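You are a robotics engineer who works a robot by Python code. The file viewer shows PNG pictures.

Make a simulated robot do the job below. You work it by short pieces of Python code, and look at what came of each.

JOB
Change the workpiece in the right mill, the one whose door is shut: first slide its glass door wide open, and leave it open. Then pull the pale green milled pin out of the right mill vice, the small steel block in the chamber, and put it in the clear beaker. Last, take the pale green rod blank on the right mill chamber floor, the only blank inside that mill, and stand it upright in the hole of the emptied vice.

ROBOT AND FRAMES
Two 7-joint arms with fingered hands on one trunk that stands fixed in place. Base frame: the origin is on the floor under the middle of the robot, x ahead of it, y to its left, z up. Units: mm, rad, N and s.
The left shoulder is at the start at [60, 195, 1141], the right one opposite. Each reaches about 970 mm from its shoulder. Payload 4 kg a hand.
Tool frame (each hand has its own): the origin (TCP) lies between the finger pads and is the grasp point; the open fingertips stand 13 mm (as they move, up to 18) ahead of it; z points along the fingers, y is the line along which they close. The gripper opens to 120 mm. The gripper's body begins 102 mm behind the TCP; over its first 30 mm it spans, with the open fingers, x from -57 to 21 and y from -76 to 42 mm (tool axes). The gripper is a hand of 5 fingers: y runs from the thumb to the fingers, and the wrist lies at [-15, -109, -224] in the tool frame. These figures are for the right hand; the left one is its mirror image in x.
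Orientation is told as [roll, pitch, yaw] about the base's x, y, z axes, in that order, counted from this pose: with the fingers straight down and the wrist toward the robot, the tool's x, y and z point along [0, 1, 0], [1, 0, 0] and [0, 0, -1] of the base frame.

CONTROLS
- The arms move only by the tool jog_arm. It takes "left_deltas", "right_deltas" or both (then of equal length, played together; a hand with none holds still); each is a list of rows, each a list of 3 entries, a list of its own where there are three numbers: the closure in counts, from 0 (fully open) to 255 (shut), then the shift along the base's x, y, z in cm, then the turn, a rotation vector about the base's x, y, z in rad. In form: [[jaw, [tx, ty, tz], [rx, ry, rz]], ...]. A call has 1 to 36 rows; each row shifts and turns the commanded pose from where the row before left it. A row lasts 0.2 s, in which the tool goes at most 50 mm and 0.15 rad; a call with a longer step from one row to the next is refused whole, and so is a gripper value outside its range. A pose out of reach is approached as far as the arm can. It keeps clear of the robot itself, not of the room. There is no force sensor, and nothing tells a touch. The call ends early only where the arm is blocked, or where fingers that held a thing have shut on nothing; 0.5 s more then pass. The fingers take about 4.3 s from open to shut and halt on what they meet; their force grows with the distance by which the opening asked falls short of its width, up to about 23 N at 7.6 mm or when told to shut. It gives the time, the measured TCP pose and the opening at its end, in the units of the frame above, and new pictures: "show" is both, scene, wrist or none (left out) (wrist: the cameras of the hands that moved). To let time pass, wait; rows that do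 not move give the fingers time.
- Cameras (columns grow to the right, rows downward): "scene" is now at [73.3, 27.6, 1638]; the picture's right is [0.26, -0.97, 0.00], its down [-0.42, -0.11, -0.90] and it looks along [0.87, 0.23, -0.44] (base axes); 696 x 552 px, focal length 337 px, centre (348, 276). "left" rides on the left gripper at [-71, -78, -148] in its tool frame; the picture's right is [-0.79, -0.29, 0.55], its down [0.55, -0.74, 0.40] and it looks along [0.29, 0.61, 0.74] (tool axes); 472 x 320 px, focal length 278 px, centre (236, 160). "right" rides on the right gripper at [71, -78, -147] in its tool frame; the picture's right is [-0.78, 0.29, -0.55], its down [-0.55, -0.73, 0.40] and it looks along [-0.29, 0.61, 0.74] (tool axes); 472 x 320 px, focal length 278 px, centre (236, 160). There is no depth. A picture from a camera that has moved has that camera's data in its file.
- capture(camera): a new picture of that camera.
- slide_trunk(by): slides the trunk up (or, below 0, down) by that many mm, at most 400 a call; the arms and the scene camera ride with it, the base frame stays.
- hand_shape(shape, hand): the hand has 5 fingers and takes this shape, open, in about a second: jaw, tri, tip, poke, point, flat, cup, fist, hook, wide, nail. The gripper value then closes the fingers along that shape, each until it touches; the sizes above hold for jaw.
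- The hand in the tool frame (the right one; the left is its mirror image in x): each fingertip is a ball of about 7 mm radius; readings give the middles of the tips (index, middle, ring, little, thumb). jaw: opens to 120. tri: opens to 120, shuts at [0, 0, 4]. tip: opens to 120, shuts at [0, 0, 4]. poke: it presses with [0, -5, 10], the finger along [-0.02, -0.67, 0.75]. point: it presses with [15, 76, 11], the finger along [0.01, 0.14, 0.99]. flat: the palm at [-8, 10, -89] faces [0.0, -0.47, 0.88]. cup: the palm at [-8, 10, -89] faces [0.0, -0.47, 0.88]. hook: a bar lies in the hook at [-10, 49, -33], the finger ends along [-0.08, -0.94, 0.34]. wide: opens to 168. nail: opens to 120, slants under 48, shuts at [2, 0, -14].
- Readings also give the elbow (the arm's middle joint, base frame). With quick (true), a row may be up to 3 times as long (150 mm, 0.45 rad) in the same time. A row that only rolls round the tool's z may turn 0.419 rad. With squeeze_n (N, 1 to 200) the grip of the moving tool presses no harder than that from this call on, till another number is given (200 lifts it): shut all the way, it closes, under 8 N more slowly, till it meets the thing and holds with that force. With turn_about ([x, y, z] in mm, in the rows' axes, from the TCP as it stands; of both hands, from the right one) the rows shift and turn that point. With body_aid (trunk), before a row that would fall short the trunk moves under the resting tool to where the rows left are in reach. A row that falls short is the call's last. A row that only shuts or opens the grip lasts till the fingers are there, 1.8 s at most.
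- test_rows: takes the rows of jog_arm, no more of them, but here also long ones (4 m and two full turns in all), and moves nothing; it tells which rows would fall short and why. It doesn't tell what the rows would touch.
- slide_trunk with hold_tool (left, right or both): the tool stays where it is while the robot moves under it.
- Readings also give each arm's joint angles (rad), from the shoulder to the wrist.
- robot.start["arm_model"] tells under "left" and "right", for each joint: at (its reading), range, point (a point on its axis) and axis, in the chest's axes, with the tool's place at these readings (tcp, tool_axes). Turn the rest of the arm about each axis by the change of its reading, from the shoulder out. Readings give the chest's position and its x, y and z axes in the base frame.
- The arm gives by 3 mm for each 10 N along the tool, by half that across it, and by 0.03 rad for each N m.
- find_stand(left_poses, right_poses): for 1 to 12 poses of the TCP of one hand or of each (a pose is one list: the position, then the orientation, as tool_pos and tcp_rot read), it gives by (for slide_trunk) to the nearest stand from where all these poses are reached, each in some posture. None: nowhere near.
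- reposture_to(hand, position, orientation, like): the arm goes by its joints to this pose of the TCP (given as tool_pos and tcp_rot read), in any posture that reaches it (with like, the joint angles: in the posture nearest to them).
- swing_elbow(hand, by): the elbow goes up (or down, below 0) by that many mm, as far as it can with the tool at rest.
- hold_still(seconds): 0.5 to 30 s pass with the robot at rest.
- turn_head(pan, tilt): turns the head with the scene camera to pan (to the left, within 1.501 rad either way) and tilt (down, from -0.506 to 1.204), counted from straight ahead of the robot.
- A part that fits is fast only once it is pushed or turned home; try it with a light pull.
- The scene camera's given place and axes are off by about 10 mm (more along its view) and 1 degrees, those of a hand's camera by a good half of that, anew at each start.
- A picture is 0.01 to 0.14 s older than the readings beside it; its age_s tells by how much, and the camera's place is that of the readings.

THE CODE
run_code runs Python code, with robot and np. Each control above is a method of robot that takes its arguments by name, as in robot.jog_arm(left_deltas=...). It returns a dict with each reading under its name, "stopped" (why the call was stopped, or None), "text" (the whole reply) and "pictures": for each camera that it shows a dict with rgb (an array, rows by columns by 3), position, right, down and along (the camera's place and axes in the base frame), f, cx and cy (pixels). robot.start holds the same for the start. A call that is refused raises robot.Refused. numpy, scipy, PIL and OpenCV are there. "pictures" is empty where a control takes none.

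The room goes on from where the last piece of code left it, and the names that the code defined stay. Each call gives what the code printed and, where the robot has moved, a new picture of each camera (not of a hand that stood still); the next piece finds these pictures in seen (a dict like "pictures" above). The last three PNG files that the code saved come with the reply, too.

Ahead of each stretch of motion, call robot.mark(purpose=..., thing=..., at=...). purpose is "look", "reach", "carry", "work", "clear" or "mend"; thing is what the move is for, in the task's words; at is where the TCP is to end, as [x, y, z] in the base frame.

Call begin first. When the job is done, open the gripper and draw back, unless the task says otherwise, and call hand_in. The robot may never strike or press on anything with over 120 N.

Request:
begin()

```text
The code runs in /workdir/runs/start0.
t: 0.0
left_tool_pos: [357.7, 206.5, 1580.8]
left_tcp_rot: [-0.001, 0.0, 0.0]
left_finger_gap: 119.8
left_shape: jaw
left_fingertips: [[-5.6, 66.9, 5.2], [10.6, 67.2, 4.7], [29.0, 68.3, -0.3], [43.0, 69.8, -17.8], [-0.3, -65.7, 2.4]]
left_joint angles: [-0.232, 0.014, 0.773, 0.911, -0.796, 1.957, 0.473]
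left_elbow: [85.3, 283.1, 1479.2]
right_tool_pos: [405.1, -83.7, 1579.8]
right_tcp_rot: [0.0, 0.002, 0.0]
right_finger_gap: 119.6
right_shape: jaw
right_fingertips: [[6.9, 67.1, 5.0], [-10.9, 67.4, 5.0], [-27.4, 67.6, 0.0], [-42.9, 69.1, -18.0], [0.6, -67.6, 2.5]]
right_joint angles: [-1.054, 0.323, -0.014, 0.653, -0.78, 1.946, 0.543]
right_elbow: [133.4, -184.4, 1488.4]
trunk travel left (down, up): [-563.0, 27.0]
chest position: [1.0, -0.0, 1140.7]
chest axes: [[1.0, -0.0002, -0.0008], [0.0002, 1.0, -0.0004], [0.0008, 0.0004, 1.0]]
head pan, tilt: [0.258, 0.45]
at 0 s; pictures: scene, right, left
```

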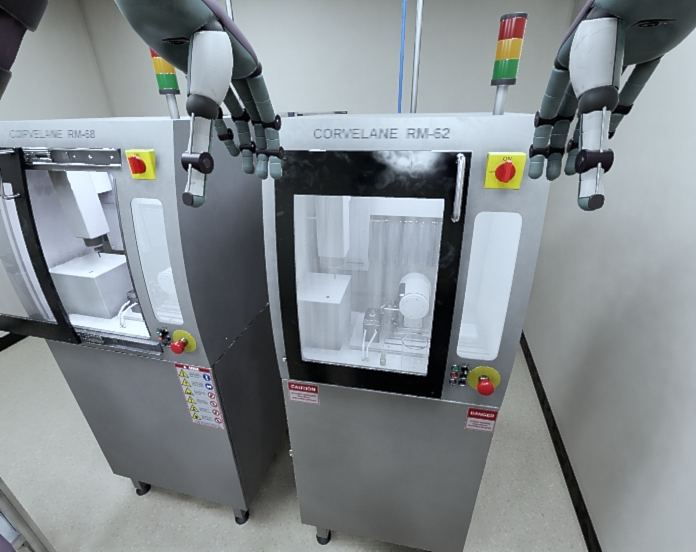

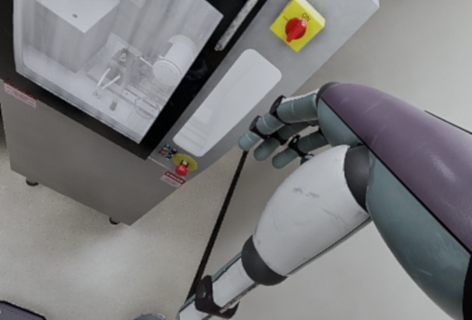

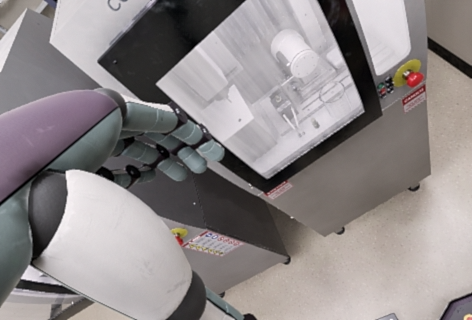

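```python
from PIL import Image
import json
print(robot.start.keys())
for k,v in robot.start['pictures'].items():
    print(k,{a:b for a,b in v.items() if a!='rgb'})
print(robot.start['arm_model'])
def crop(p,box,s=4,name='crop.png'):
    im=Image.fromarray(p['rgb']).crop(box)
    im=im.resize((im.width*s,im.height*s),Image.BICUBIC); im.save(name)
P0=robot.start['pictures']
crop(P0['scene'],(260,130,540,430),4,'a.png')
crop(P0['right'],(0,0,300,200),4,'b.png')
crop(P0['left'],(150,0,450,220),4,'c.png')
```

```text
dict_keys(['stopped', 'text', 't', 'left_tool_pos', 'left_tcp_rot', 'left_finger_gap', 'left_shape', 'left_fingertips', 'left_joint angles', 'left_elbow', 'right_tool_pos', 'right_tcp_rot', 'right_finger_gap', 'right_shape', 'right_fingertips', 'right_joint angles', 'right_elbow', 'trunk travel left (down, up)', 'chest position', 'chest axes', 'head pan, tilt', 'pictures', 'arm_model'])
scene {'position': array([  73.3,   27.6, 1638. ]), 'right': array([ 2.553e-01, -9.669e-01,  2.000e-04]), 'down': array([-0.4216, -0.1115, -0.8999]), 'along': array([ 0.8701,  0.2296, -0.4361]), 'f': 337.4, 'cx': 348.0, 'cy': 276.0, 'age_s': 0.11}
right {'position': array([ 328. ,  -11.8, 1727.8]), 'right': array([ 0.2914, -0.7842,  0.5478]), 'down': array([-0.7362, -0.5495, -0.3951]), 'along': array([ 0.6109, -0.2882, -0.7374]), 'f': 277.8, 'cx': 236.0, 'cy': 160.0, 'age_s': 0.088}
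left {'position': array([ 281.2,  137.2, 1729.1]), 'right': array([-0.2919, -0.7862, -0.5446]), 'down': array([-0.7354,  0.5486, -0.3978]), 'along': array([ 0.6116,  0.2845, -0.7383]), 'f': 277.8, 'cx': 236.0, 'cy': 160.0, 'age_s': 0.104}
{'left': {'at': [-0.2323, 0.01414, 0.77301, 0.91089, -0.79535, 1.95704, 0.47368], 'range': [[-2.25147, 2.25147], [-1.46608, 2.05949], [-2.56563, 2.56563], [0.03491, 2.56563], [-2.86234, 2.86234], [-2.00713, 2.00713], [-3.00197, 3.00197]], 'point': [[59.2, 137.3, -155.7], [59.1, 194.2, 0.4], [60.5, 230.1, 99.8], [83.9, 283.7, 342.3], [120.7, 264.6, 454.2], [248.0, 221.0, 663.8], [290.1, 220.9, 607.9]], 'axis': [[-0.0007, 0.3425, 0.9395], [0.2305, 0.9143, -0.3331], [-0.013, -0.3394, -0.9406], [0.8444, 0.5, -0.1921], [-0.4311, 0.4214, -0.7979], [0.364, 0.8903, 0.2736], [-0.6024, 0.001, 0.7982]], 'slides': [False, False, False, False, False, False, False], 'tcp': [356.7, 205.7, 440.2], 'tool_axes': [[-0.0001, 1.0, -0.0013], [1.0, 0.0001, 0.0008], [0.0008, -0.0014, -1.0]]}, 'right': {'at': [-1.05488, 0.32323, -0.01309, 0.65206, -0.77999, 1.94674, 0.5428], 'range': [[-2.25147, 2.25147], [-1.46608, 2.05949], [-2.56563, 2.56563], [0.03491, 2.56563], [-2.86234, 2.86234], [-2.00713, 2.00713], [-3.00197, 3.00197]], 'point': [[59.2, -138.0, -155.8], [59.1, -195.1, 0.3], [75.6, -202.1, 104.4], [132.1, -185.3, 346.8], [168.3, -158.8, 457.4], [294.8, -98.9, 663.4], [336.9, -98.8, 607.6]], 'axis': [[0.0007, 0.3433, -0.9392], [-0.87, 0.4633, 0.1687], [0.1559, -0.066, 0.9856], [-0.8638, 0.4749, 0.1685], [0.4147, 0.48, 0.7731], [-0.4127, 0.8564, -0.3103], [0.6021, 0.0008, -0.7985]], 'slides': [False, False, False, False, False, False, False], 'tcp': [403.5, -83.7, 439.8], 'tool_axes': [[-0.0003, 1.0, 0.0007], [1.0, 0.0003, 0.0003], [0.0003, 0.0007, -1.0]]}}
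at 0 s; pictures: a.png, b.png, c.png
```

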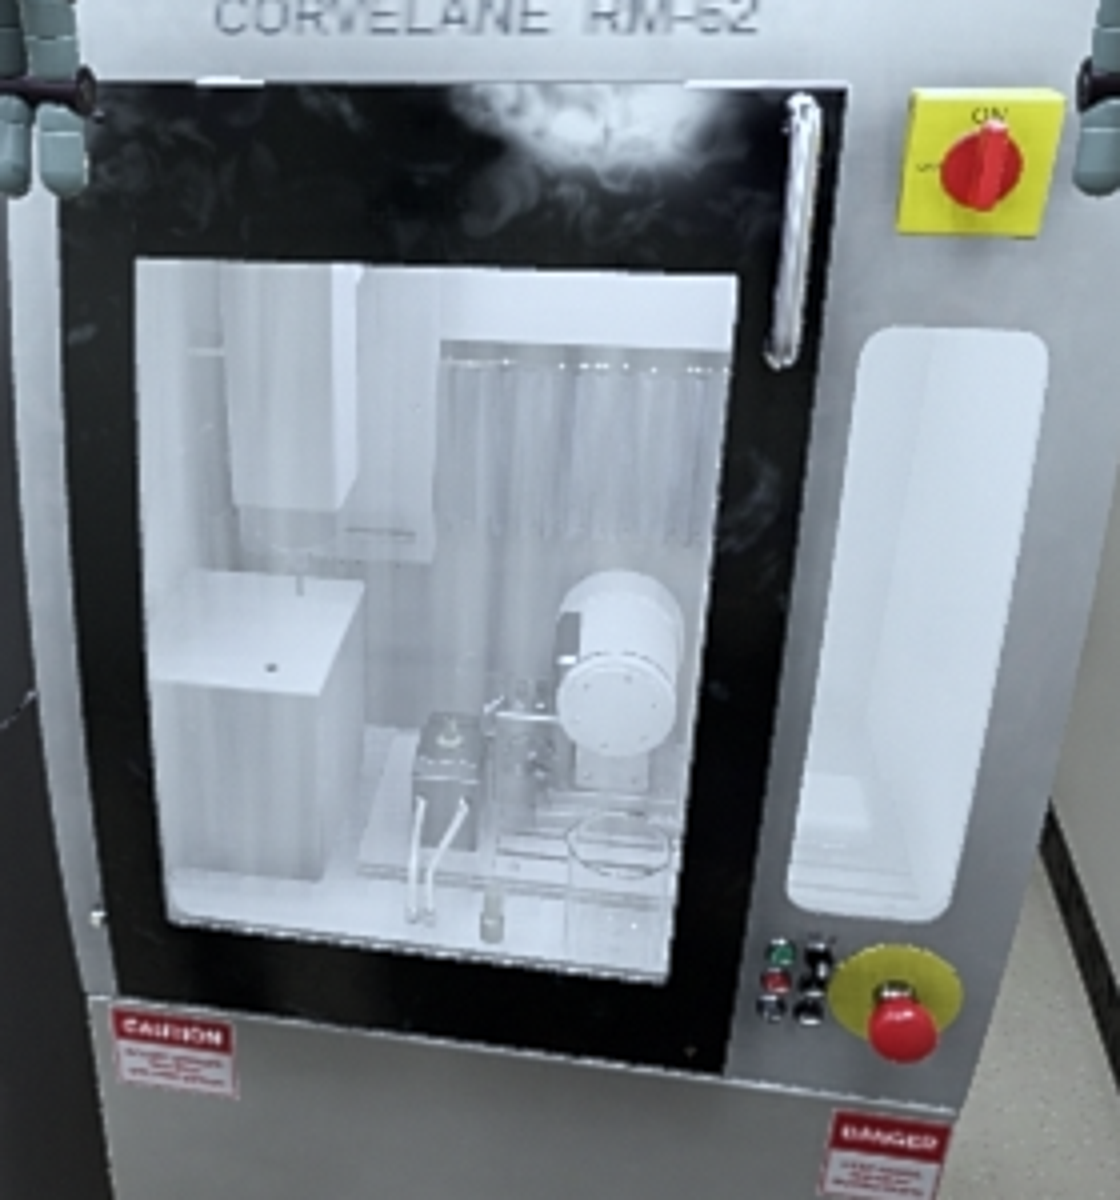

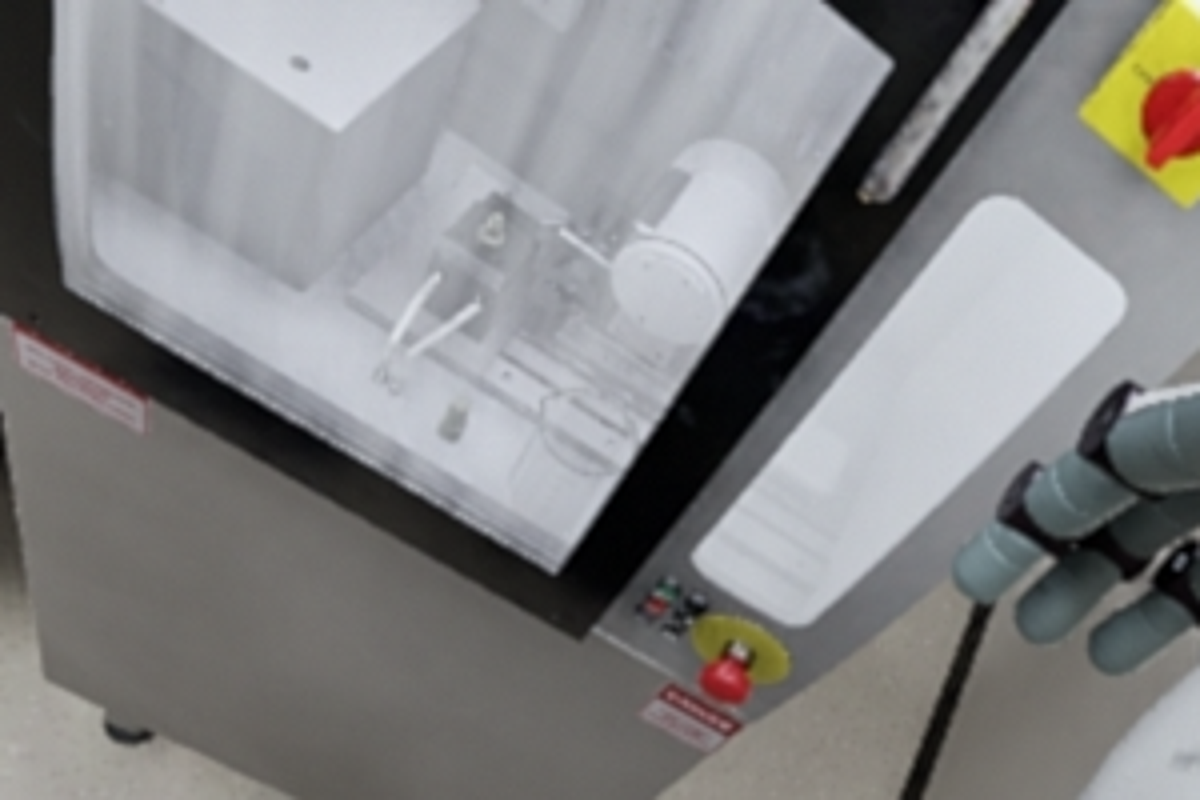

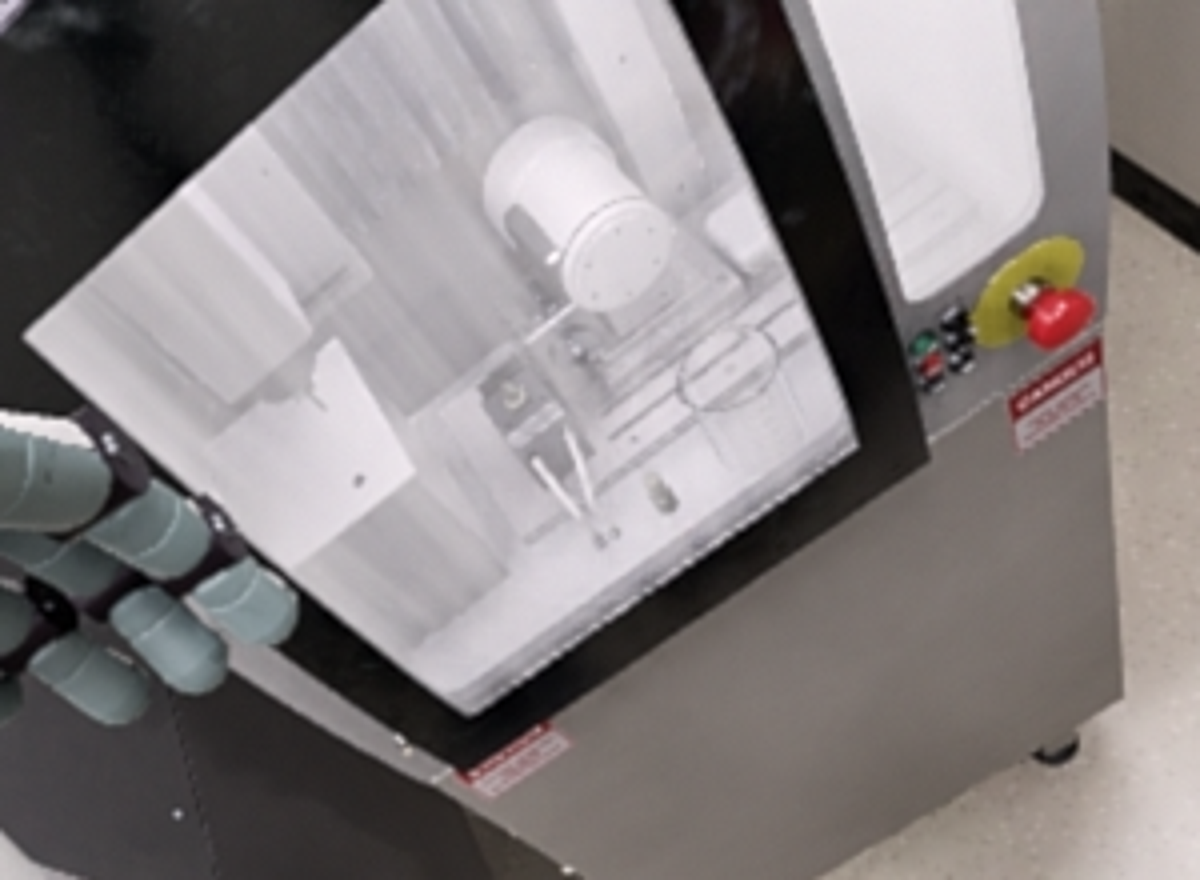

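```python
np.set_printoptions(precision=1,suppress=True)
def ray(p,u,v):
    d=np.array(p['along'])+np.array(p['right'])*(u-p['cx'])/p['f']+np.array(p['down'])*(v-p['cy'])/p['f']
    return np.array(p['position'],float),d/np.linalg.norm(d)
def proj(p,X):
    d=np.array(X,float)-p['position']; z=d@p['along']
    return np.array([p['cx']+p['f']*(d@p['right'])/z,p['cy']+p['f']*(d@p['down'])/z])
def tri(obs):
    A=np.zeros((3,3));b=np.zeros(3)
    for p,u,v in obs:
        o,d=ray(p,u,v);M=np.eye(3)-np.outer(d,d);A+=M;b+=M@o
    X=np.linalg.solve(A,b)
    return X,[np.round(proj(p,X)-[u,v],1) for p,u,v in obs]
S=lambda u,v:(P0['scene'],260+u/4,130+v/4)
R=lambda u,v:(P0['right'],u/4,v/4)
L=lambda u,v:(P0['left'],150+u/4,v/4)
F={'winBR':[S(667,985),R(556,574),L(858,447)],
'winBL':[S(168,920),R(66,287),L(470,716)],
'winTR':[S(738,276),R(893,66)],
'winTL':[S(136,259),L(24,337)],
'doorBR':[S(724,1073),R(583,640),L(930,460)],
'estop':[S(902,1030),R(726,680),L(1060,318)],
'blank':[S(491,918),R(455,420),L(660,493)],
'pin':[S(450,735),R(491,228),L(513,393)],
'hole':[S(271,667),R(300,63),L(359,481)],
'boxc':[S(320,695),R(338,131),L(415,470)],
'hbot':[S(781,362),R(872,193)],
'sw':[S(897,232),R(1080,115)],
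'beaker':[S(620,845),R(590,430),L(728,368)],
'cyl':[S(616,705),R(665,290),L(618,255)]}
for k,o in F.items(): print(k,*tri(o))
crop(P0['scene'],(420,135,540,245),9,'a.png')
crop(P0['right'],(190,0,340,80),8,'b.png')
crop(P0['scene'],(0,120,240,380),4,'c.png')
```

```text
winBR [ 730.8    4.9 1058.6] [array([-0.6,  1.3]), array([-2.2,  0.9]), array([-0.3, -3.5])]
winBL [ 729.2  327.3 1039.8] [array([0.1, 1.6]), array([-3.7, -0.8]), array([ 0.1, -2.7])]
winTR [ 752.8    7.7 1486.2] [array([3.1, 0.7]), array([-2.6, -3.1])]
winTL [ 760.3  330.7 1476.1] [array([ 0.2, -0. ]), array([-0.1,  0.2])]
doorBR [733.5 -35.8 994.8] [array([-0.8,  1.2]), array([-2.2,  1.5]), array([-0.7, -3.9])]
estop [ 731.4 -130.3 1056.9] [array([-0.6,  0.9]), array([-1.8,  1.9]), array([-1.3, -3.6])]
blank [ 825.4  124.2 1008.9] [array([0.2, 1.1]), array([-2. ,  0.2]), array([-0.4, -2.2])]
pin [ 916.8  173.1 1097.6] [array([0.6, 0.7]), array([-1.5, -0.1]), array([-0.5, -1.4])]
hole [ 882.4  298.8 1154.3] [array([1. , 1.3]), array([-2.8, -1.4]), array([-0.3, -1.6])]
boxc [ 858.9  256.8 1151.2] [array([0.5, 1.2]), array([-2.2, -1.1]), array([ 0. , -1.6])]
hbot [ 726.2  -14.8 1453.2] [array([2.4, 0.4]), array([-1.9, -2.1])]
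sw [ 785.2  -64.  1505.6] [array([2.8, 0.2]), array([-2.2, -2.2])]
beaker [ 821.7   40.9 1091.1] [array([0.3, 0.9]), array([-2. ,  0.7]), array([-0.8, -2.5])]
cyl [ 933.    55.4 1132.9] [array([0.6, 0.6]), array([-1.5,  0.4]), array([-0.8, -1.5])]
at 0 s; pictures: a.png, b.png, c.png
```

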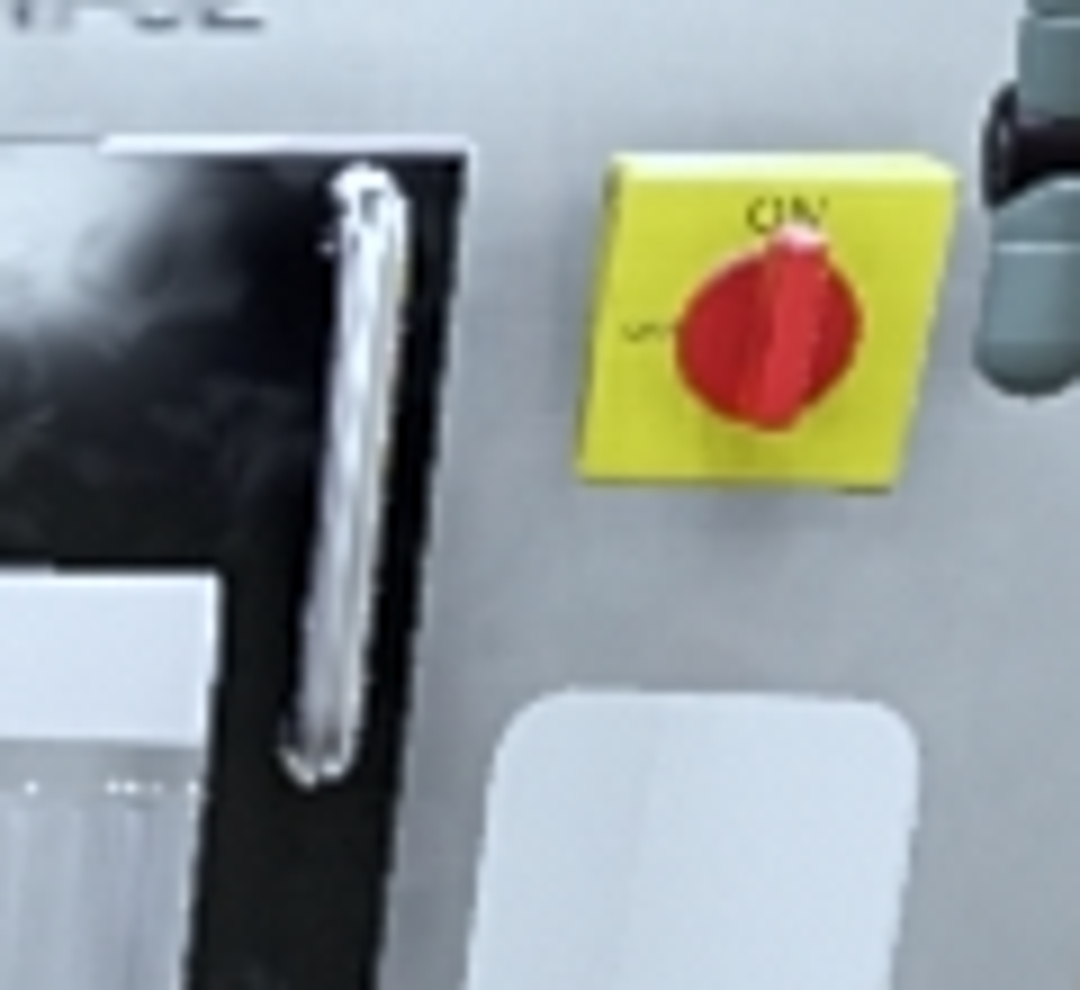

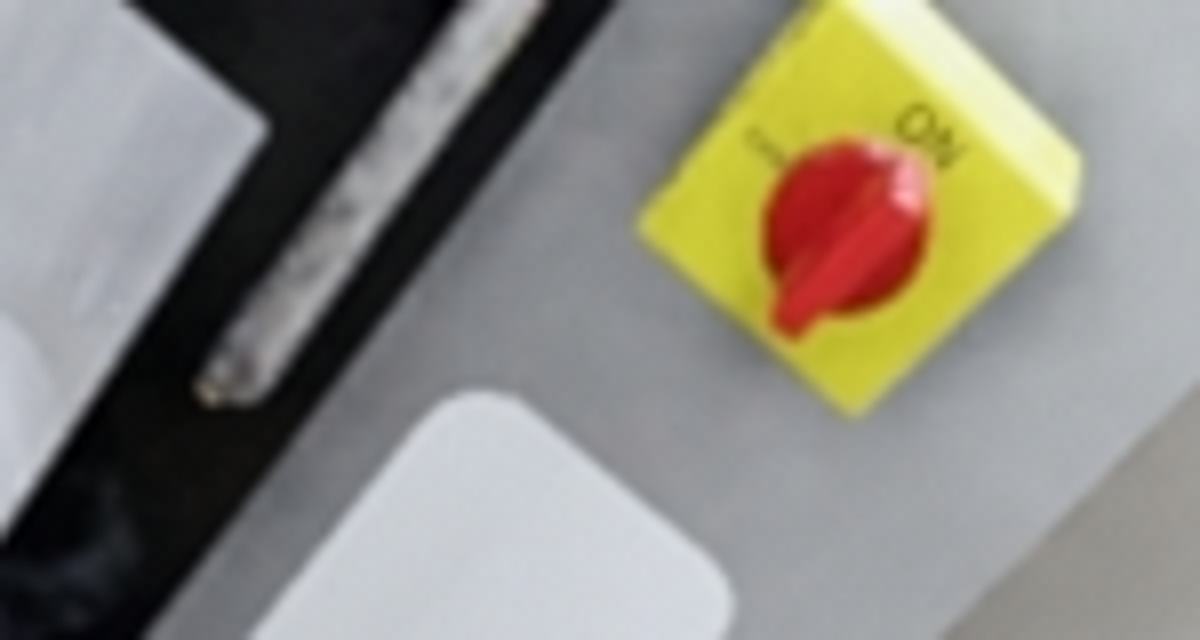

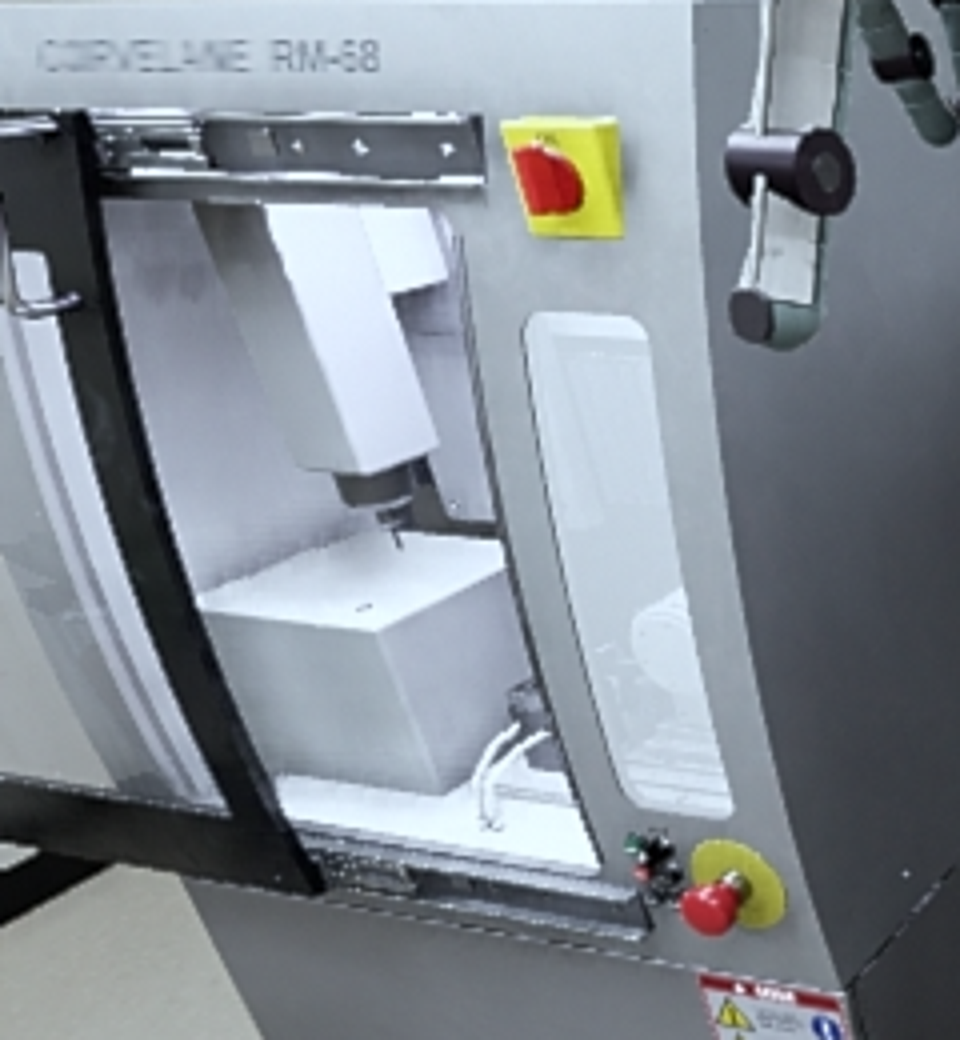

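```python
from scipy.spatial.transform import Rotation as Rot
from PIL import ImageDraw
R0=np.array([[0,1,0],[1,0,0],[0,0,-1]],float).T
def Rtool(rpy): return Rot.from_euler('xyz',rpy).as_matrix()@R0
def rpy_of(Rm): return Rot.from_matrix(Rm@R0.T).as_euler('xyz')
def tips(st,h):
    return np.array(st[h+'_tool_pos'])+np.array(st[h+'_fingertips'])@Rtool(st[h+'_tcp_rot']).T
def view(p,box,s=4,name=None,pts=(),rad=None,gain=None,grid=None):
    a=p['rgb']
    im=Image.fromarray(a).crop(box)
    if gain:
        b=np.array(im).astype(float);lo,hi=np.percentile(b,gain)
        im=Image.fromarray(np.clip((b-lo)/(hi-lo)*255,0,255).astype(np.uint8))
    im=im.resize((im.width*s,im.height*s),Image.BICUBIC)
    d=ImageDraw.Draw(im)
    for X in pts:
        u,v=(proj(p,X)-box[:2])*s
        r=2 if rad is None else rad*p['f']/((np.array(X)-p['position'])@p['along'])*s
        d.ellipse([u-r,v-r,u+r,v+r],outline=(255,0,0))
    if name: im.save(name)
    return im
def side(ims,name):
    W=sum(i.width for i in ims);H=max(i.height for i in ims)
    o=Image.new('RGB',(W,H));x=0
    for i in ims:o.paste(i,(x,0));x+=i.width
    o.save(name)
st=robot.start
side([view(P0['scene'],(170,130,295,220),6,None,tips(st,'left'),7),view(P0['scene'],(515,130,625,220),6,None,tips(st,'right'),7)],'a.png')
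view(P0['right'],(160,90,340,320),5,'b.png',tips(st,'right'),7)
view(P0['left'],(90,100,270,320),5,'c.png',tips(st,'left'),7)
```

```text
at 0 s; pictures: a.png, b.png, c.png
```

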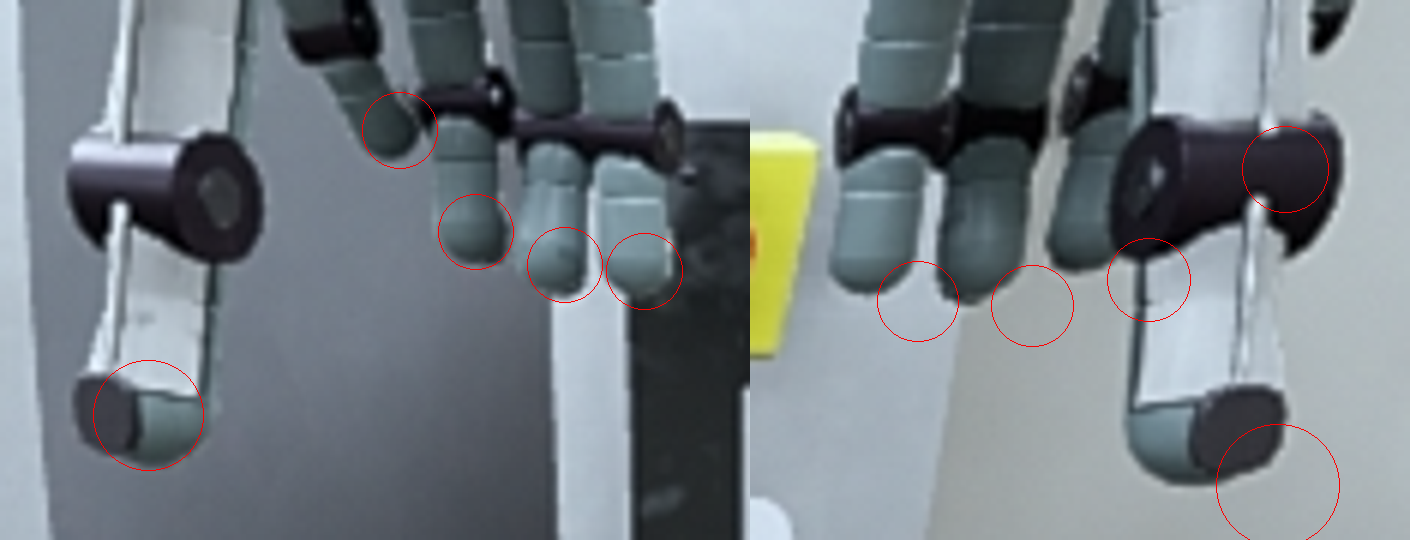

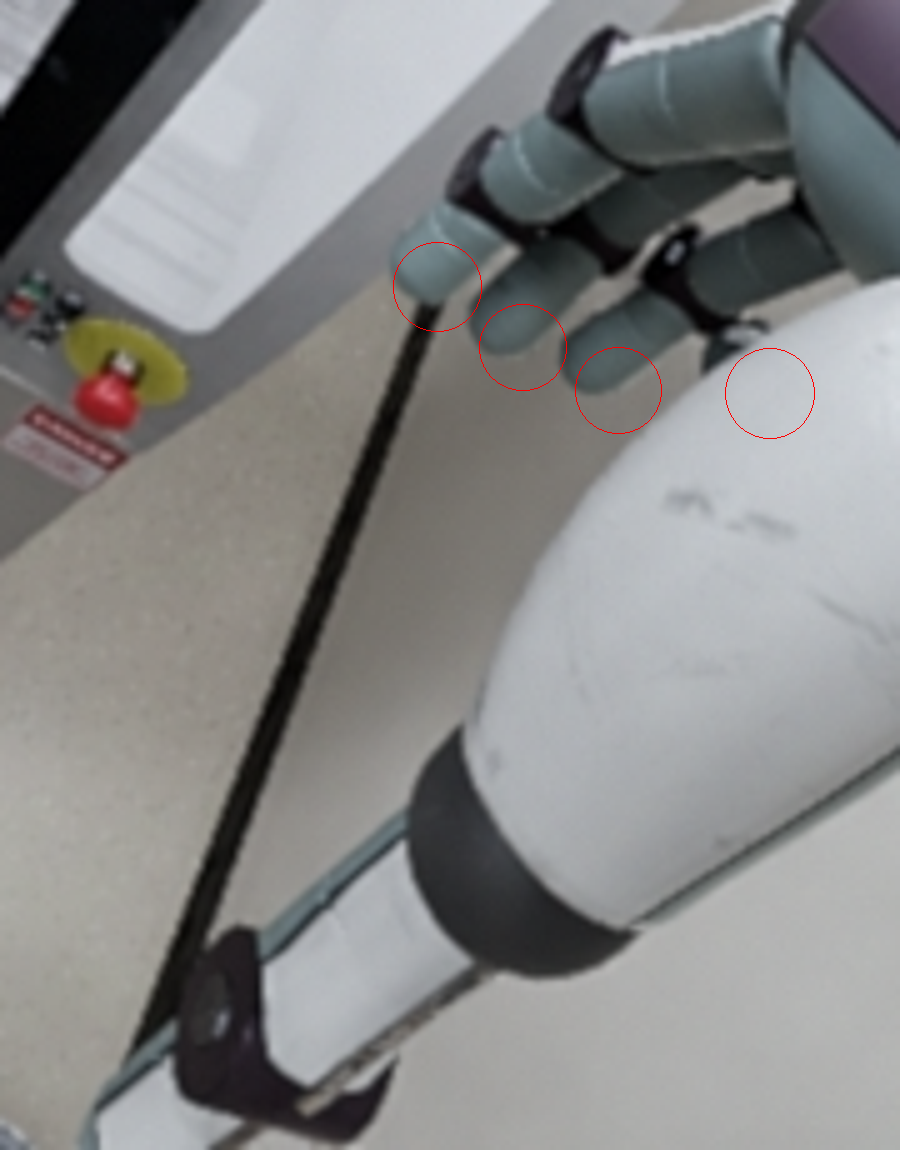

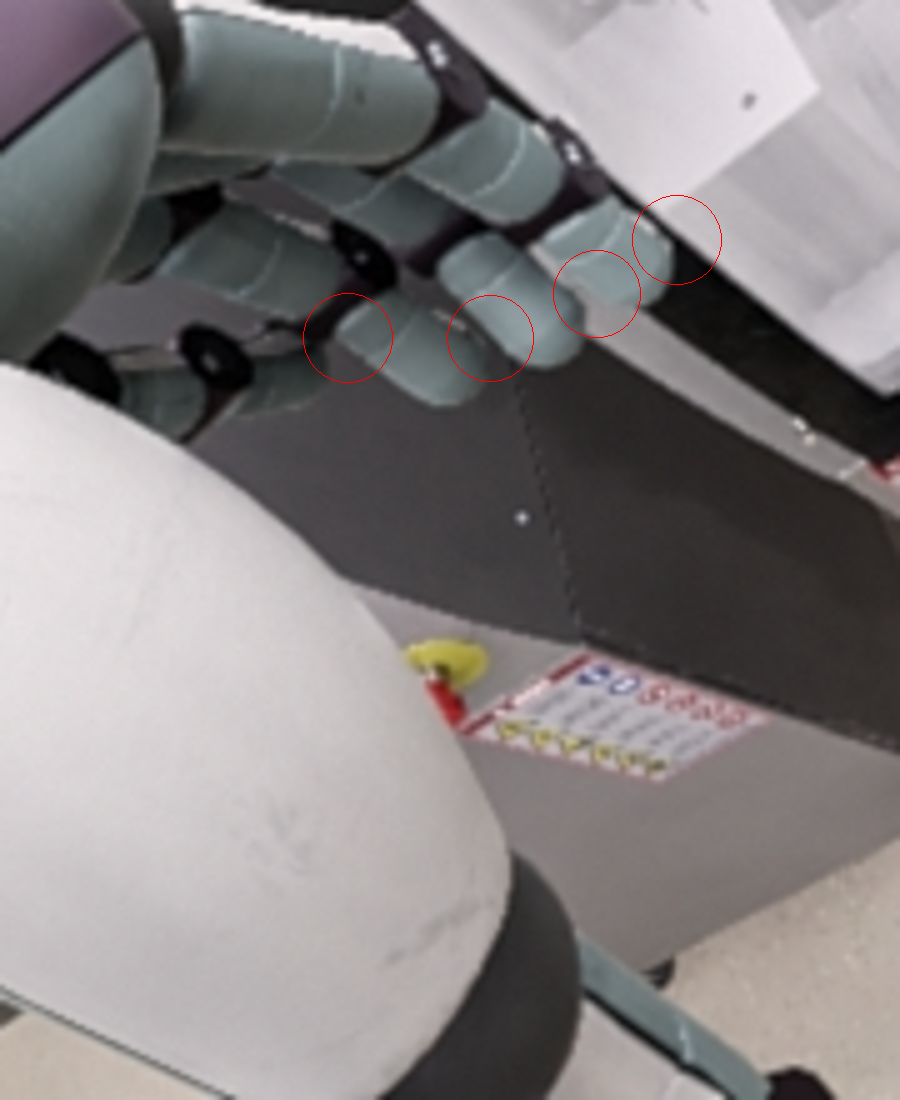

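```python
from scipy.optimize import least_squares
for k in P0: P0[k]['cam']=k
CAMS=['scene','left','right']
CAL={c:np.zeros(8) for c in CAMS}
def camRt(p,c=None):
    c=CAL[p['cam']] if c is None else c
    Rc=np.array([p['right'],p['down'],p['along']]).T
    return Rc@Rot.from_rotvec(c[3:6]).as_matrix(), np.array(p['position'])+Rc@c[:3], c
def proj(p,X,c=None):
    Rc,o,c=camRt(p,c); d=(np.array(X,float)-o)@Rc
    xy=d[...,:2]/d[...,2:3]; r2=(xy**2).sum(-1,keepdims=True)
    return xy*(1+c[6]*r2)*p['f']*(1+c[7])+[p['cx'],p['cy']]
def ray(p,u,v):
    Rc,o,c=camRt(p); xd=np.array([u-p['cx'],v-p['cy']])/(p['f']*(1+c[7])); xy=xd.copy()
    for i in range(20): xy=xd/(1+c[6]*(xy@xy))
    d=Rc@np.r_[xy,1]; return o,d/np.linalg.norm(d)
def hit(p,u,v,ax,val):
    o,d=ray(p,u,v); return o+d*(val-o[ax])/d[ax]
KN=[] # known: (p,u,v,X,sigma)
tl,tr=tips(st,'left'),tips(st,'right')
for i,(u,v) in enumerate([(635,262),(553,260),(470,230),(388,125),(150,412)]): KN.append((P0['scene'],170+u/6,130+v/6,tl[i],1.0))
for i,(u,v) in zip([0,1,2,4],[(871,254),(978,262),(1085,232),(1187,425)]): KN.append((P0['scene'],515+(u-750)/6,130+v/6,tr[i],1.0))
for i,(u,v) in enumerate([(432,263),(510,313),(601,353)]): KN.append((P0['right'],160+u/5,90+v/5,tr[i],1.2))
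for i,(u,v) in enumerate([(630,266),(541,325),(443,364)]): KN.append((P0['left'],90+u/5,100+v/5,tl[i],1.2))
S2=lambda u,v:(P0['scene'],420+u/9,135+v/9)
R2=lambda u,v:(P0['right'],190+u/8,v/8)
F['sw']=[S2(578,478),R2(636,228)]
F['swBR']=[S2(897,485),R2(855,420)]
F['swTR']=[S2(958,182),R2(1072,212)]
F['winTR']=[S2(219,575),R2(271,130)]
F['estop2']=[(P0['scene'],708/4,120+908/4),(P0['left'],90+452/5,100+708/5)]
F['dot2']=[(P0['scene'],906/4,120+874/4),(P0['left'],90+521/5,100+517/5)]
CONS=[('winBR','winBL',2,1.),('winTR','winTL',2,1.),('sw','swBR',2,1.)]
def BA(k1s=0.001,fs=0.0005,verbose=True,sig=0.5):
    names=list(F); X0=np.array([tri(F[n])[0] for n in names])
    sg={'scene':[6,6,10,.012,.012,.012,k1s,fs],'left':[3.5,3.5,6,.007,.007,.007,k1s,fs],'right':[3.5,3.5,6,.007,.007,.007,k1s,fs]}
    def res(x):
        C={c:x[8*i:8*i+8] for i,c in enumerate(CAMS)};X=dict(zip(names,x[24:].reshape(-1,3)));r=[]
        for c in CAMS:r.append(C[c]/sg[c])
        for p,u,v,Y,s in KN:r.append((proj(p,Y,C[p['cam']])-[u,v])/s)
        for n in names:
            for p,u,v in F[n]:r.append((proj(p,X[n],C[p['cam']])-[u,v])/sig)
        for a,b,ax,s in CONS:r.append([(X[a][ax]-X[b][ax])/s])
        return np.concatenate(r)
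    s=least_squares(res,np.r_[np.concatenate([CAL[c] for c in CAMS]),X0.ravel()],loss='soft_l1',f_scale=2,x_scale='jac')
    for i,c in enumerate(CAMS):CAL[c]=s.x[8*i:8*i+8];print(c,CAL[c][:3],np.degrees(CAL[c][3:6]).round(2).tolist(),CAL[c][6:].round(4).tolist())
    print('cost',s.cost)
    X=dict(zip(names,s.x[24:].reshape(-1,3)))
    if verbose:
        for n in names:print(n,X[n],[(proj(p,X[n])-[u,v]).round(1).tolist() for p,u,v in F[n]])
        print([(proj(p,Y)-[u,v]).round(1).tolist() for p,u,v,Y,s in KN])
    return X
X=BA()
X=BA(0.06,0.01)
```

```text
scene [ 1.3  4.5 -9.3] [-0.24, 0.12, 1.2] [0.0, 0.0]
left [ 9.3 -6.3 -1.1] [-0.46, -0.34, -0.37] [-0.0, -0.0]
right [  0.7   2.6 -18.8] [-0.68, -0.16, 0.06] [-0.0002, -0.0]
cost 29.698005396774203
winBR [ 731.     2.6 1043.6] [[-0.4, -0.0], [0.0, -0.1], [0.4, -0.3]]
winBL [ 717.1  324.9 1043.7] [[0.2, 0.5], [-0.3, -0.2], [-0.0, -0.4]]
winTR [ 773.9    3.4 1473.5] [[0.4, 0.2], [-0.2, -0.2]]
winTL [ 760.7  326.  1473.4] [[-0.1, -0.1], [0.1, -0.0]]
doorBR [736.2 -39.1 973.8] [[-0.2, 0.2], [-0.2, 0.1], [0.1, -0.5]]
estop [ 739.6 -138.7 1030. ] [[0.1, -0.1], [0.0, 0.2], [-0.2, 0.1]]
blank [823.6 124.2 997.5] [[0.1, 0.0], [0.0, -0.2], [0.1, 0.2]]
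pin [ 916.8  173.3 1087.8] [[-0.2, -0.3], [0.4, 0.2], [-0.0, 0.4]]
hole [ 873.5  296.8 1154.2] [[0.2, 0.2], [-0.2, -0.1], [-0.0, -0.2]]
boxc [ 850.5  255.3 1150.2] [[-0.3, -0.1], [0.2, -0.1], [0.3, 0.1]]
hbot [ 740.1  -19.5 1440.2] [[-0.3, -0.1], [0.2, 0.2]]
sw [ 817.6  -74.1 1489.3] [[-0.0, -0.0], [0.0, 0.0]]
beaker [ 826.1   39.1 1074.5] [[0.0, -0.1], [0.0, 0.3], [-0.2, 0.0]]
cyl [ 944.3   53.4 1113.7] [[-0.1, -0.3], [0.3, 0.4], [-0.2, 0.3]]
swBR [ 820.3 -142.6 1489.3] [[0.2, 0.0], [-0.1, -0.1]]
swTR [ 826.9 -144.  1553.4] [[0.2, 0.0], [-0.2, -0.1]]
estop2 [ 689.8  688.8 1045.2] [[1.1, 0.1], [-0.8, 0.8]]
dot2 [849.5 651.7 965.6] [[-0.3, -0.0], [0.2, -0.3]]
[[-0.8, 0.0], [-0.1, -0.5], [-1.0, -0.4], [-0.0, 0.7], [0.8, -0.7], [-1.2, 0.9], [-0.6, -0.1], [0.3, 0.3], [1.1, -0.1], [0.2, -0.6], [0.4, 0.6], [-0.1, 0.5], [-0.6, 0.4], [1.5, -0.9], [0.0, 0.0]]
scene [  1.1   4.9 -10.9] [-0.18, 0.2, 1.15] [0.016, -0.0011]
left [ 8.6 -6.1  1.2] [-0.42, -0.21, -0.43] [0.0037, -0.0044]
right [  0.8   2.3 -13.4] [-0.72, -0.12, -0.02] [-0.0127, -0.0015]
cost 27.83103284355266
winBR [ 729.8    1.2 1045.6] [[-0.4, -0.1], [-0.2, -0.1], [0.4, -0.3]]
winBL [ 715.   323.4 1045.8] [[0.0, 0.4], [-0.0, -0.1], [-0.2, -0.3]]
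winTR [ 769.1    2.3 1475.2] [[0.5, 0.3], [-0.2, -0.3]]
winTL [ 757.  324. 1475.] [[-0.2, -0.2], [0.1, -0.1]]
doorBR [735.3 -40.4 975.9] [[-0.1, 0.2], [-0.3, 0.1], [-0.0, -0.5]]
estop [ 738.7 -139.4 1032.1] [[0.2, -0.1], [-0.1, 0.2], [-0.2, 0.0]]
blank [822.3 122.3 999.2] [[0.2, 0.0], [-0.0, -0.3], [0.1, 0.2]]
pin [ 914.5  171.4 1089.9] [[-0.2, -0.3], [0.4, 0.1], [0.0, 0.4]]
hole [ 870.3  294.8 1156.9] [[0.1, 0.1], [-0.1, 0.0], [-0.1, -0.1]]
boxc [ 848.2  253.5 1152.2] [[-0.4, -0.1], [0.3, -0.1], [0.3, 0.1]]
hbot [ 736.   -20.5 1442. ] [[-0.2, -0.0], [0.1, 0.1]]
sw [ 811.9  -74.1 1491. ] [[-0.0, 0.0], [0.0, 0.0]]
beaker [ 825.2   37.5 1075.6] [[0.0, -0.1], [-0.0, 0.2], [-0.2, -0.0]]
cyl [ 942.1   51.8 1115.8] [[-0.2, -0.3], [0.4, 0.3], [-0.1, 0.3]]
swBR [ 814.6 -141.6 1490.9] [[0.1, -0.0], [-0.1, -0.1]]
swTR [ 822.  -142.9 1554. ] [[0.3, 0.0], [-0.2, -0.2]]
estop2 [ 686.5  682.7 1049.6] [[0.9, 0.1], [-0.7, 0.7]]
dot2 [845.3 646.3 970.2] [[-0.4, -0.0], [0.3, -0.3]]
[[-0.8, 0.2], [-0.1, -0.3], [-1.0, -0.4], [-0.1, 0.7], [1.0, -0.9], [-1.5, 1.0], [-0.7, -0.1], [0.4, 0.2], [0.8, -0.1], [0.0, -0.7], [0.5, 0.8], [0.4, 0.8], [-0.5, 0.4], [1.4, -0.9], [-0.2, 0.1]]
at 0 s; pictures: none, as the robot has not moved
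```

```python
X=BA(0.01,0.002,False)
AM=robot.start['arm_model']
def fk(h,q,chest):
    m=AM[h];T=np.eye(4);pts=[]
    for i in range(7):
        p=np.array(m['point'][i]);a=np.array(m['axis'][i]);a=a/np.linalg.norm(a)
        pts.append(T[:3,:3]@p+T[:3,3])
        Rr=Rot.from_rotvec(a*(q[i]-m['at'][i])).as_matrix();A=np.eye(4);A[:3,:3]=Rr;A[:3,3]=p-Rr@p;T=T@A
    return T[:3,:3]@m['tcp']+T[:3,3]+chest,T[:3,:3]@np.array(m['tool_axes']).T,np.array(pts)+chest
def ik(h,pos,Rm,q0,chest,w=0.5):
    rg=np.array(AM[h]['range']);q0=np.clip(q0,rg[:,0]+1e-3,rg[:,1]-1e-3)
    def r(q):
        p,Rr,_=fk(h,q,chest);return np.r_[p-pos,300*Rot.from_matrix(Rr@Rm.T).as_rotvec(),w*(q-q0)]
    s=least_squares(r,q0,bounds=(rg[:,0],rg[:,1]));return s.x,np.linalg.norm(s.fun[:6])
cur=robot.start
def pose(h): return np.array(cur[h+'_tool_pos'],float),Rtool(cur[h+'_tcp_rot'])
def seg(p0,Ra,j0,p1,Rb,j1,v=40,w=0.12,ease=True,n=None):
    p0=np.array(p0,float);p1=np.array(p1,float)
    rv=Rot.from_matrix(Rb@Ra.T).as_rotvec();m=max(np.linalg.norm(p1-p0)/v,np.linalg.norm(rv)/w,1e-6)
    if n is None:n=int(np.ceil(m+(1 if ease and m>1 else 0)))
    wt=np.ones(n)
    if ease and n>2: wt[0]=wt[-1]=0.5
    wt/=wt.sum();c=np.cumsum(wt)
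    return [[int(round(j0+(j1-j0)*c[i])),((p1-p0)*wt[i]/10).tolist(),(rv*wt[i]).tolist()] for i in range(n)]
def Rz(a):return Rot.from_euler('z',a,degrees=True).as_matrix()
def Ry(a):return Rot.from_euler('y',a,degrees=True).as_matrix()
def Rx(a):return Rot.from_euler('x',a,degrees=True).as_matrix()
RH=np.array([[0,0,-1],[0,1,0],[1,0,0]],float).T
p,Rr=pose('left');ch=np.array(cur['chest position'])
for yaw,pit in [(0,10),(-15,10),(-15,0)]:
    Rg=Rz(2.4)@Ry(pit)@Rz(yaw)@RH
    G=np.array([725,-20,1510]);pre=G-110*Rg[:,2];end=G+[-14,340,0]
    rows=seg(p,Rr,0,pre,Rg,100)+seg(pre,Rg,100,G,Rg,100)+seg(G,Rg,100,end,Rg,100)
    print(yaw,pit,len(rows),robot.test_rows(left_deltas=rows)['text'])
    q=np.array(cur['left_joint angles']);pp=p.copy();RR=Rr.copy()
    for i,r in enumerate(rows):
        pp=pp+np.array(r[1])*10;RR=Rot.from_rotvec(r[2]).as_matrix()@RR
        q,e=ik('left',pp,RR,q,ch)
        if i%4==0 or i==len(rows)-1:
            pts=fk('left',q,ch)[2];print(i,pp,q.round(2).tolist(),round(e,1),pts[3],pts[5])
```

```text
scene [ 1.1  4.6 -9.9] [-0.22, 0.16, 1.19] [0.0037, 0.0003]
left [ 9.1 -6.2 -0.6] [-0.43, -0.31, -0.39] [-0.0002, -0.0004]
right [  0.8   2.6 -16. ] [-0.68, -0.14, 0.03] [-0.0076, -0.0002]
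cost 28.759187034267057
0 10 32 left hand would fall short: row 14, 15, 16, 17, 18, 19, 20, 21, 22 (row 14: the arm would meet the other arm; short by 8.0 mm and 0.052 rad; another posture of the arm reaches the last pose; with body_aid the robot looks for a place from which the rows are in reach)
left fingertips at the last pose, as now bent (base frame): [[713.0, 387.0, 1516.0], [710.0, 387.0, 1499.0], [703.0, 388.0, 1483.0], [682.0, 388.0, 1471.0], [715.0, 253.0, 1510.0]]
0 [ 365.3  199.7 1579.3] [-0.22, -0.01, 0.76, 0.96, -0.77, 1.89, 0.53] 0.0 [  77.2  286.5 1482.7] [ 248.9  217.5 1798.8]
4 [ 426.3  145.3 1567.1] [-0.14, -0.15, 0.71, 1.34, -0.8, 1.46, 1.06] 0.0 [  31.4  295.5 1479.4] [ 251.2  167.2 1742.9]
8 [ 487.2   91.  1555. ] [-0.08, -0.14, 0.8, 1.63, -1.12, 1.25, 1.79] 0.0 [  33.4  291.3 1480.8] [ 269.6   88.5 1676.2]
12 [ 548.2   36.6 1542.8] [-0.17, 0.14, 0.87, 1.7, -1.6, 1.51, 2.53] 0.0 [ 125.6  274.7 1479.8] [ 313.8  -13.4 1610.7]
16 [ 609.1  -17.7 1530.6] [-0.43, 0.55, 0.73, 1.45, -1.93, 1.87, 3.0] 0.0 [ 237.6  189.3 1447.7] [ 387.5 -127.9 1558.4]
20 [ 707.   -20.8 1513.2] [-0.41, 0.82, 0.75, 1.1, -2.15, 1.79, 2.92] 0.0 [ 302.2  143.6 1394.8] [ 488.9 -138.6 1537.3]
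24 [ 721.1   74.4 1510. ] [-0.16, 0.64, 0.81, 1.34, -2.09, 1.68, 2.98] 0.0 [ 283.9  225.9 1413.9] [ 503.   -43.4 1534.1]
28 [ 714.9  225.6 1510. ] [0.32, 0.39, 0.99, 1.58, -2.02, 1.43, 3.0] 0.0 [ 214.6  320.8 1433.7] [ 496.8  107.7 1534.1]
31 [ 711.  320. 1510.] [0.63, 0.25, 1.05, 1.63, -1.96, 1.18, 3.0] 0.0 [ 165.   342.8 1445.1] [ 492.9  202.2 1534.1]
-15 10 31 left hand would fall short: row 19, 20, 21 (row 19: the arm would meet the other arm; short by 11.0 mm and 0.0 rad; another posture of the arm reaches the last pose; with body_aid the robot looks for a place from which the rows are in reach)
left fingertips at the last pose, as now bent (base frame): [[730.0, 384.0, 1512.0], [727.0, 384.0, 1495.0], [720.0, 386.0, 1479.0], [700.0, 390.0, 1467.0], [698.0, 254.0, 1512.0]]
0 [ 365.9  200.2 1579.2] [-0.21, -0.01, 0.75, 0.95, -0.77, 1.9, 0.53] 0.0 [  78.3  286.3 1482.7] [ 250.4  219.7 1799. ]
4 [ 431.3  149.6 1566.1] [-0.13, -0.15, 0.67, 1.3, -0.71, 1.43, 1.01] 0.0 [  32.8  296.1 1479.3] [ 261.2  188.1 1744. ]
8 [ 496.7   99.  1553. ] [-0.04, -0.19, 0.74, 1.61, -0.95, 1.1, 1.7] 0.0 [  19.8  292.1 1479.2] [ 282.   127.3 1676.1]
12 [ 562.    48.3 1539.9] [-0.01, -0.01, 0.86, 1.77, -1.47, 1.17, 2.55] 0.0 [  81.1  287.8 1482.1] [ 322.5   39.5 1607.4]
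16 [ 619.3    4.1 1528.5] [0.04, 0.55, 1.25, 1.65, -2.05, 1.74, 3.0] 0.0 [ 256.   268.4 1426.8] [ 378.4  -53.1 1556.2]
20 [ 725.  -20. 1510.] [-0.14, 0.78, 1.05, 1.3, -2.21, 1.6, 2.91] 0.0 [ 312.8  211.1 1388.9] [ 484.2  -77.2 1537.7]
24 [ 719.6  112.2 1510. ] [0.31, 0.56, 1.23, 1.57, -2.12, 1.44, 2.94] 0.0 [ 259.   318.6 1406.6] [ 478.7   55.1 1537.7]
28 [ 713.3  263.3 1510. ] [0.9, 0.44, 1.54, 1.68, -2.05, 1.15, 2.88] 0.0 [ 183.8  392.5 1407.3] [ 472.5  206.2 1537.7]
30 [ 711.  320. 1510.] [1.08, 0.47, 1.65, 1.67, -2.05, 1.06, 2.81] 0.0 [ 166.6  414.9 1397. ] [ 470.2  262.9 1537.7]
-15 0 32 every row is in reach
left fingertips at the last pose, as now bent (base frame): [[730.0, 384.0, 1515.0], [730.0, 384.0, 1498.0], [726.0, 386.0, 1481.0], [708.0, 391.0, 1466.0], [698.0, 254.0, 1510.0]]
0 [ 365.3  200.5 1578.7] [-0.21, -0.02, 0.75, 0.96, -0.76, 1.89, 0.52] 0.0 [  76.1  287.1 1482.6] [ 249.5  220.8 1798.3]
4 [ 426.5  152.9 1562.1] [-0.12, -0.21, 0.63, 1.35, -0.64, 1.36, 0.96] 0.0 [  14.8  298.3 1476.7] [ 253.2  198.3 1735.2]
8 [ 487.7  105.2 1545.4] [0.03, -0.3, 0.71, 1.72, -0.86, 0.92, 1.62] 0.0 [ -17.3  286.8 1474.2] [ 268.2  145.7 1655.9]
12 [ 548.8   57.6 1528.7] [0.3, -0.23, 0.97, 1.95, -1.47, 0.84, 2.63] 0.0 [  11.1  268.4 1484. ] [ 304.    64.1 1573.8]
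16 [ 610.    10.  1512.1] [0.23, 0.73, 1.48, 1.83, -2.38, 1.85, 3.0] 0.0 [ 300.5  299.2 1379.2] [ 366.   -39.3 1502.6]
20 [ 707.1  -16.  1510. ] [0.03, 0.91, 1.3, 1.47, -2.57, 1.72, 2.95] 0.0 [ 346.1  238.  1345.5] [ 465.2  -73.2 1495.1]
24 [ 721.1   74.4 1510. ] [0.29, 0.85, 1.42, 1.59, -2.56, 1.62, 2.94] 0.0 [ 328.4  311.8 1340.3] [ 479.2   17.2 1495.1]
28 [ 714.9  225.6 1510. ] [0.75, 0.83, 1.7, 1.74, -2.54, 1.43, 2.86] 0.0 [ 273.5  416.5 1315.9] [ 472.9  168.4 1495.1]
31 [ 711.  320. 1510.] [0.97, 0.88, 1.84, 1.74, -2.53, 1.29, 2.76] 0.0 [ 238.7  460.6 1291.7] [ 469.   262.8 1495.1]
at 0 s; pictures: scene
```

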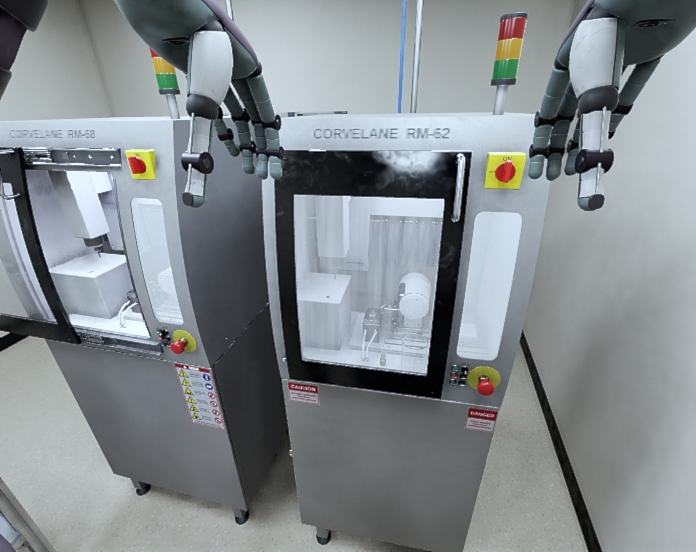

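```python
def relcam(h):
    p,Rr=np.array(robot.start[h+'_tool_pos']),Rtool(robot.start[h+'_tcp_rot']);c=P0[h]
    return {'position':Rr.T@(c['position']-p),**{k:Rr.T@c[k] for k in('right','down','along')}}
RC={h:relcam(h) for h in('left','right')}
def vcam(h,p,Rr):
    return {'cam':h,'position':p+Rr@RC[h]['position'],**{k:Rr@RC[h][k] for k in('right','down','along')},'f':277.8,'cx':236.,'cy':160.}
Rg=Rz(-23)@Ry(5)@RH
G=np.array([725,-20,1500]);pre=G-120*Rg[:,2];end=G+[-14,340,0]
rows=seg(p,Rr,0,pre,Rg,110,w=0.14)
print(len(rows),robot.test_rows(left_deltas=rows+seg(pre,Rg,100,G,Rg,100)+seg(G,Rg,100,end,Rg,100))['text'])
pp=p.copy();RR=Rr.copy()
for i,r in enumerate(rows):
    pp=pp+np.array(r[1])*10;RR=Rot.from_rotvec(r[2]).as_matrix()@RR
    c=vcam('left',pp,RR);print(i,pp,c['position'],proj(c,[715,-20,1445]),proj(c,[745,-20,1565]), 'clear',np.linalg.norm(tr-c['position'],axis=1).min().round())
```

```text
14 every row is in reach
left fingertips at the last pose, as now bent (base frame): [[742.0, 380.0, 1506.0], [741.0, 380.0, 1489.0], [735.0, 384.0, 1472.0], [718.0, 392.0, 1459.0], [687.0, 258.0, 1500.0]]
0 [ 367.6  199.6 1578.1] [ 288.6  134.9 1727.2] [341.1  -9.9] [ 308.3 -101.2] clear 269.0
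1 [ 387.4  185.8 1572.7] [ 302.9  130.1 1722.4] [356.8  24.2] [335.2 -67.2] clear 260.0
2 [ 407.2  171.9 1567.3] [ 316.5  124.9 1716.3] [367.4  58. ] [356.4 -33.4] clear 251.0
3 [ 427.   158.1 1561.9] [ 329.6  119.  1709. ] [373.2  90.9] [372.4  -0.1] clear 241.0
4 [ 446.8  144.3 1556.5] [ 342.3  112.5 1700.4] [374.6 122.7] [383.9  32.2] clear 231.0
5 [ 466.5  130.4 1551. ] [ 354.8  105.  1690.7] [371.9 152.9] [391.3  63.2] clear 220.0
6 [ 486.3  116.6 1545.6] [ 367.2   96.5 1679.9] [365.3 181.2] [394.9  92.5] clear 209.0
7 [ 506.1  102.8 1540.2] [ 379.6   86.9 1668.2] [355.1 207.1] [395.4 119.8] clear 197.0
8 [ 525.9   88.9 1534.8] [ 392.2   76.1 1655.6] [341.7 230.4] [393.  144.9] clear 186.0
9 [ 545.7   75.1 1529.4] [ 405.1   64.  1642.3] [325.3 250.3] [388.3 167.3] clear 170.0
10 [ 565.5   61.3 1524. ] [ 418.5   50.7 1628.5] [306.3 266.4] [381.9 186.7] clear 148.0
11 [ 585.3   47.5 1518.6] [ 432.4   36.  1614.3] [285.4 277.8] [374.2 202.9] clear 126.0
12 [ 605.1   33.6 1513.2] [ 447.1   20.1 1599.8] [263.3 284.1] [366.  215.4] clear 103.0
13 [ 615.    26.7 1510.5] [ 454.7   11.6 1592.6] [252.1 284.9] [362.  220.1] clear 92.0
at 0 s; pictures: scene
```

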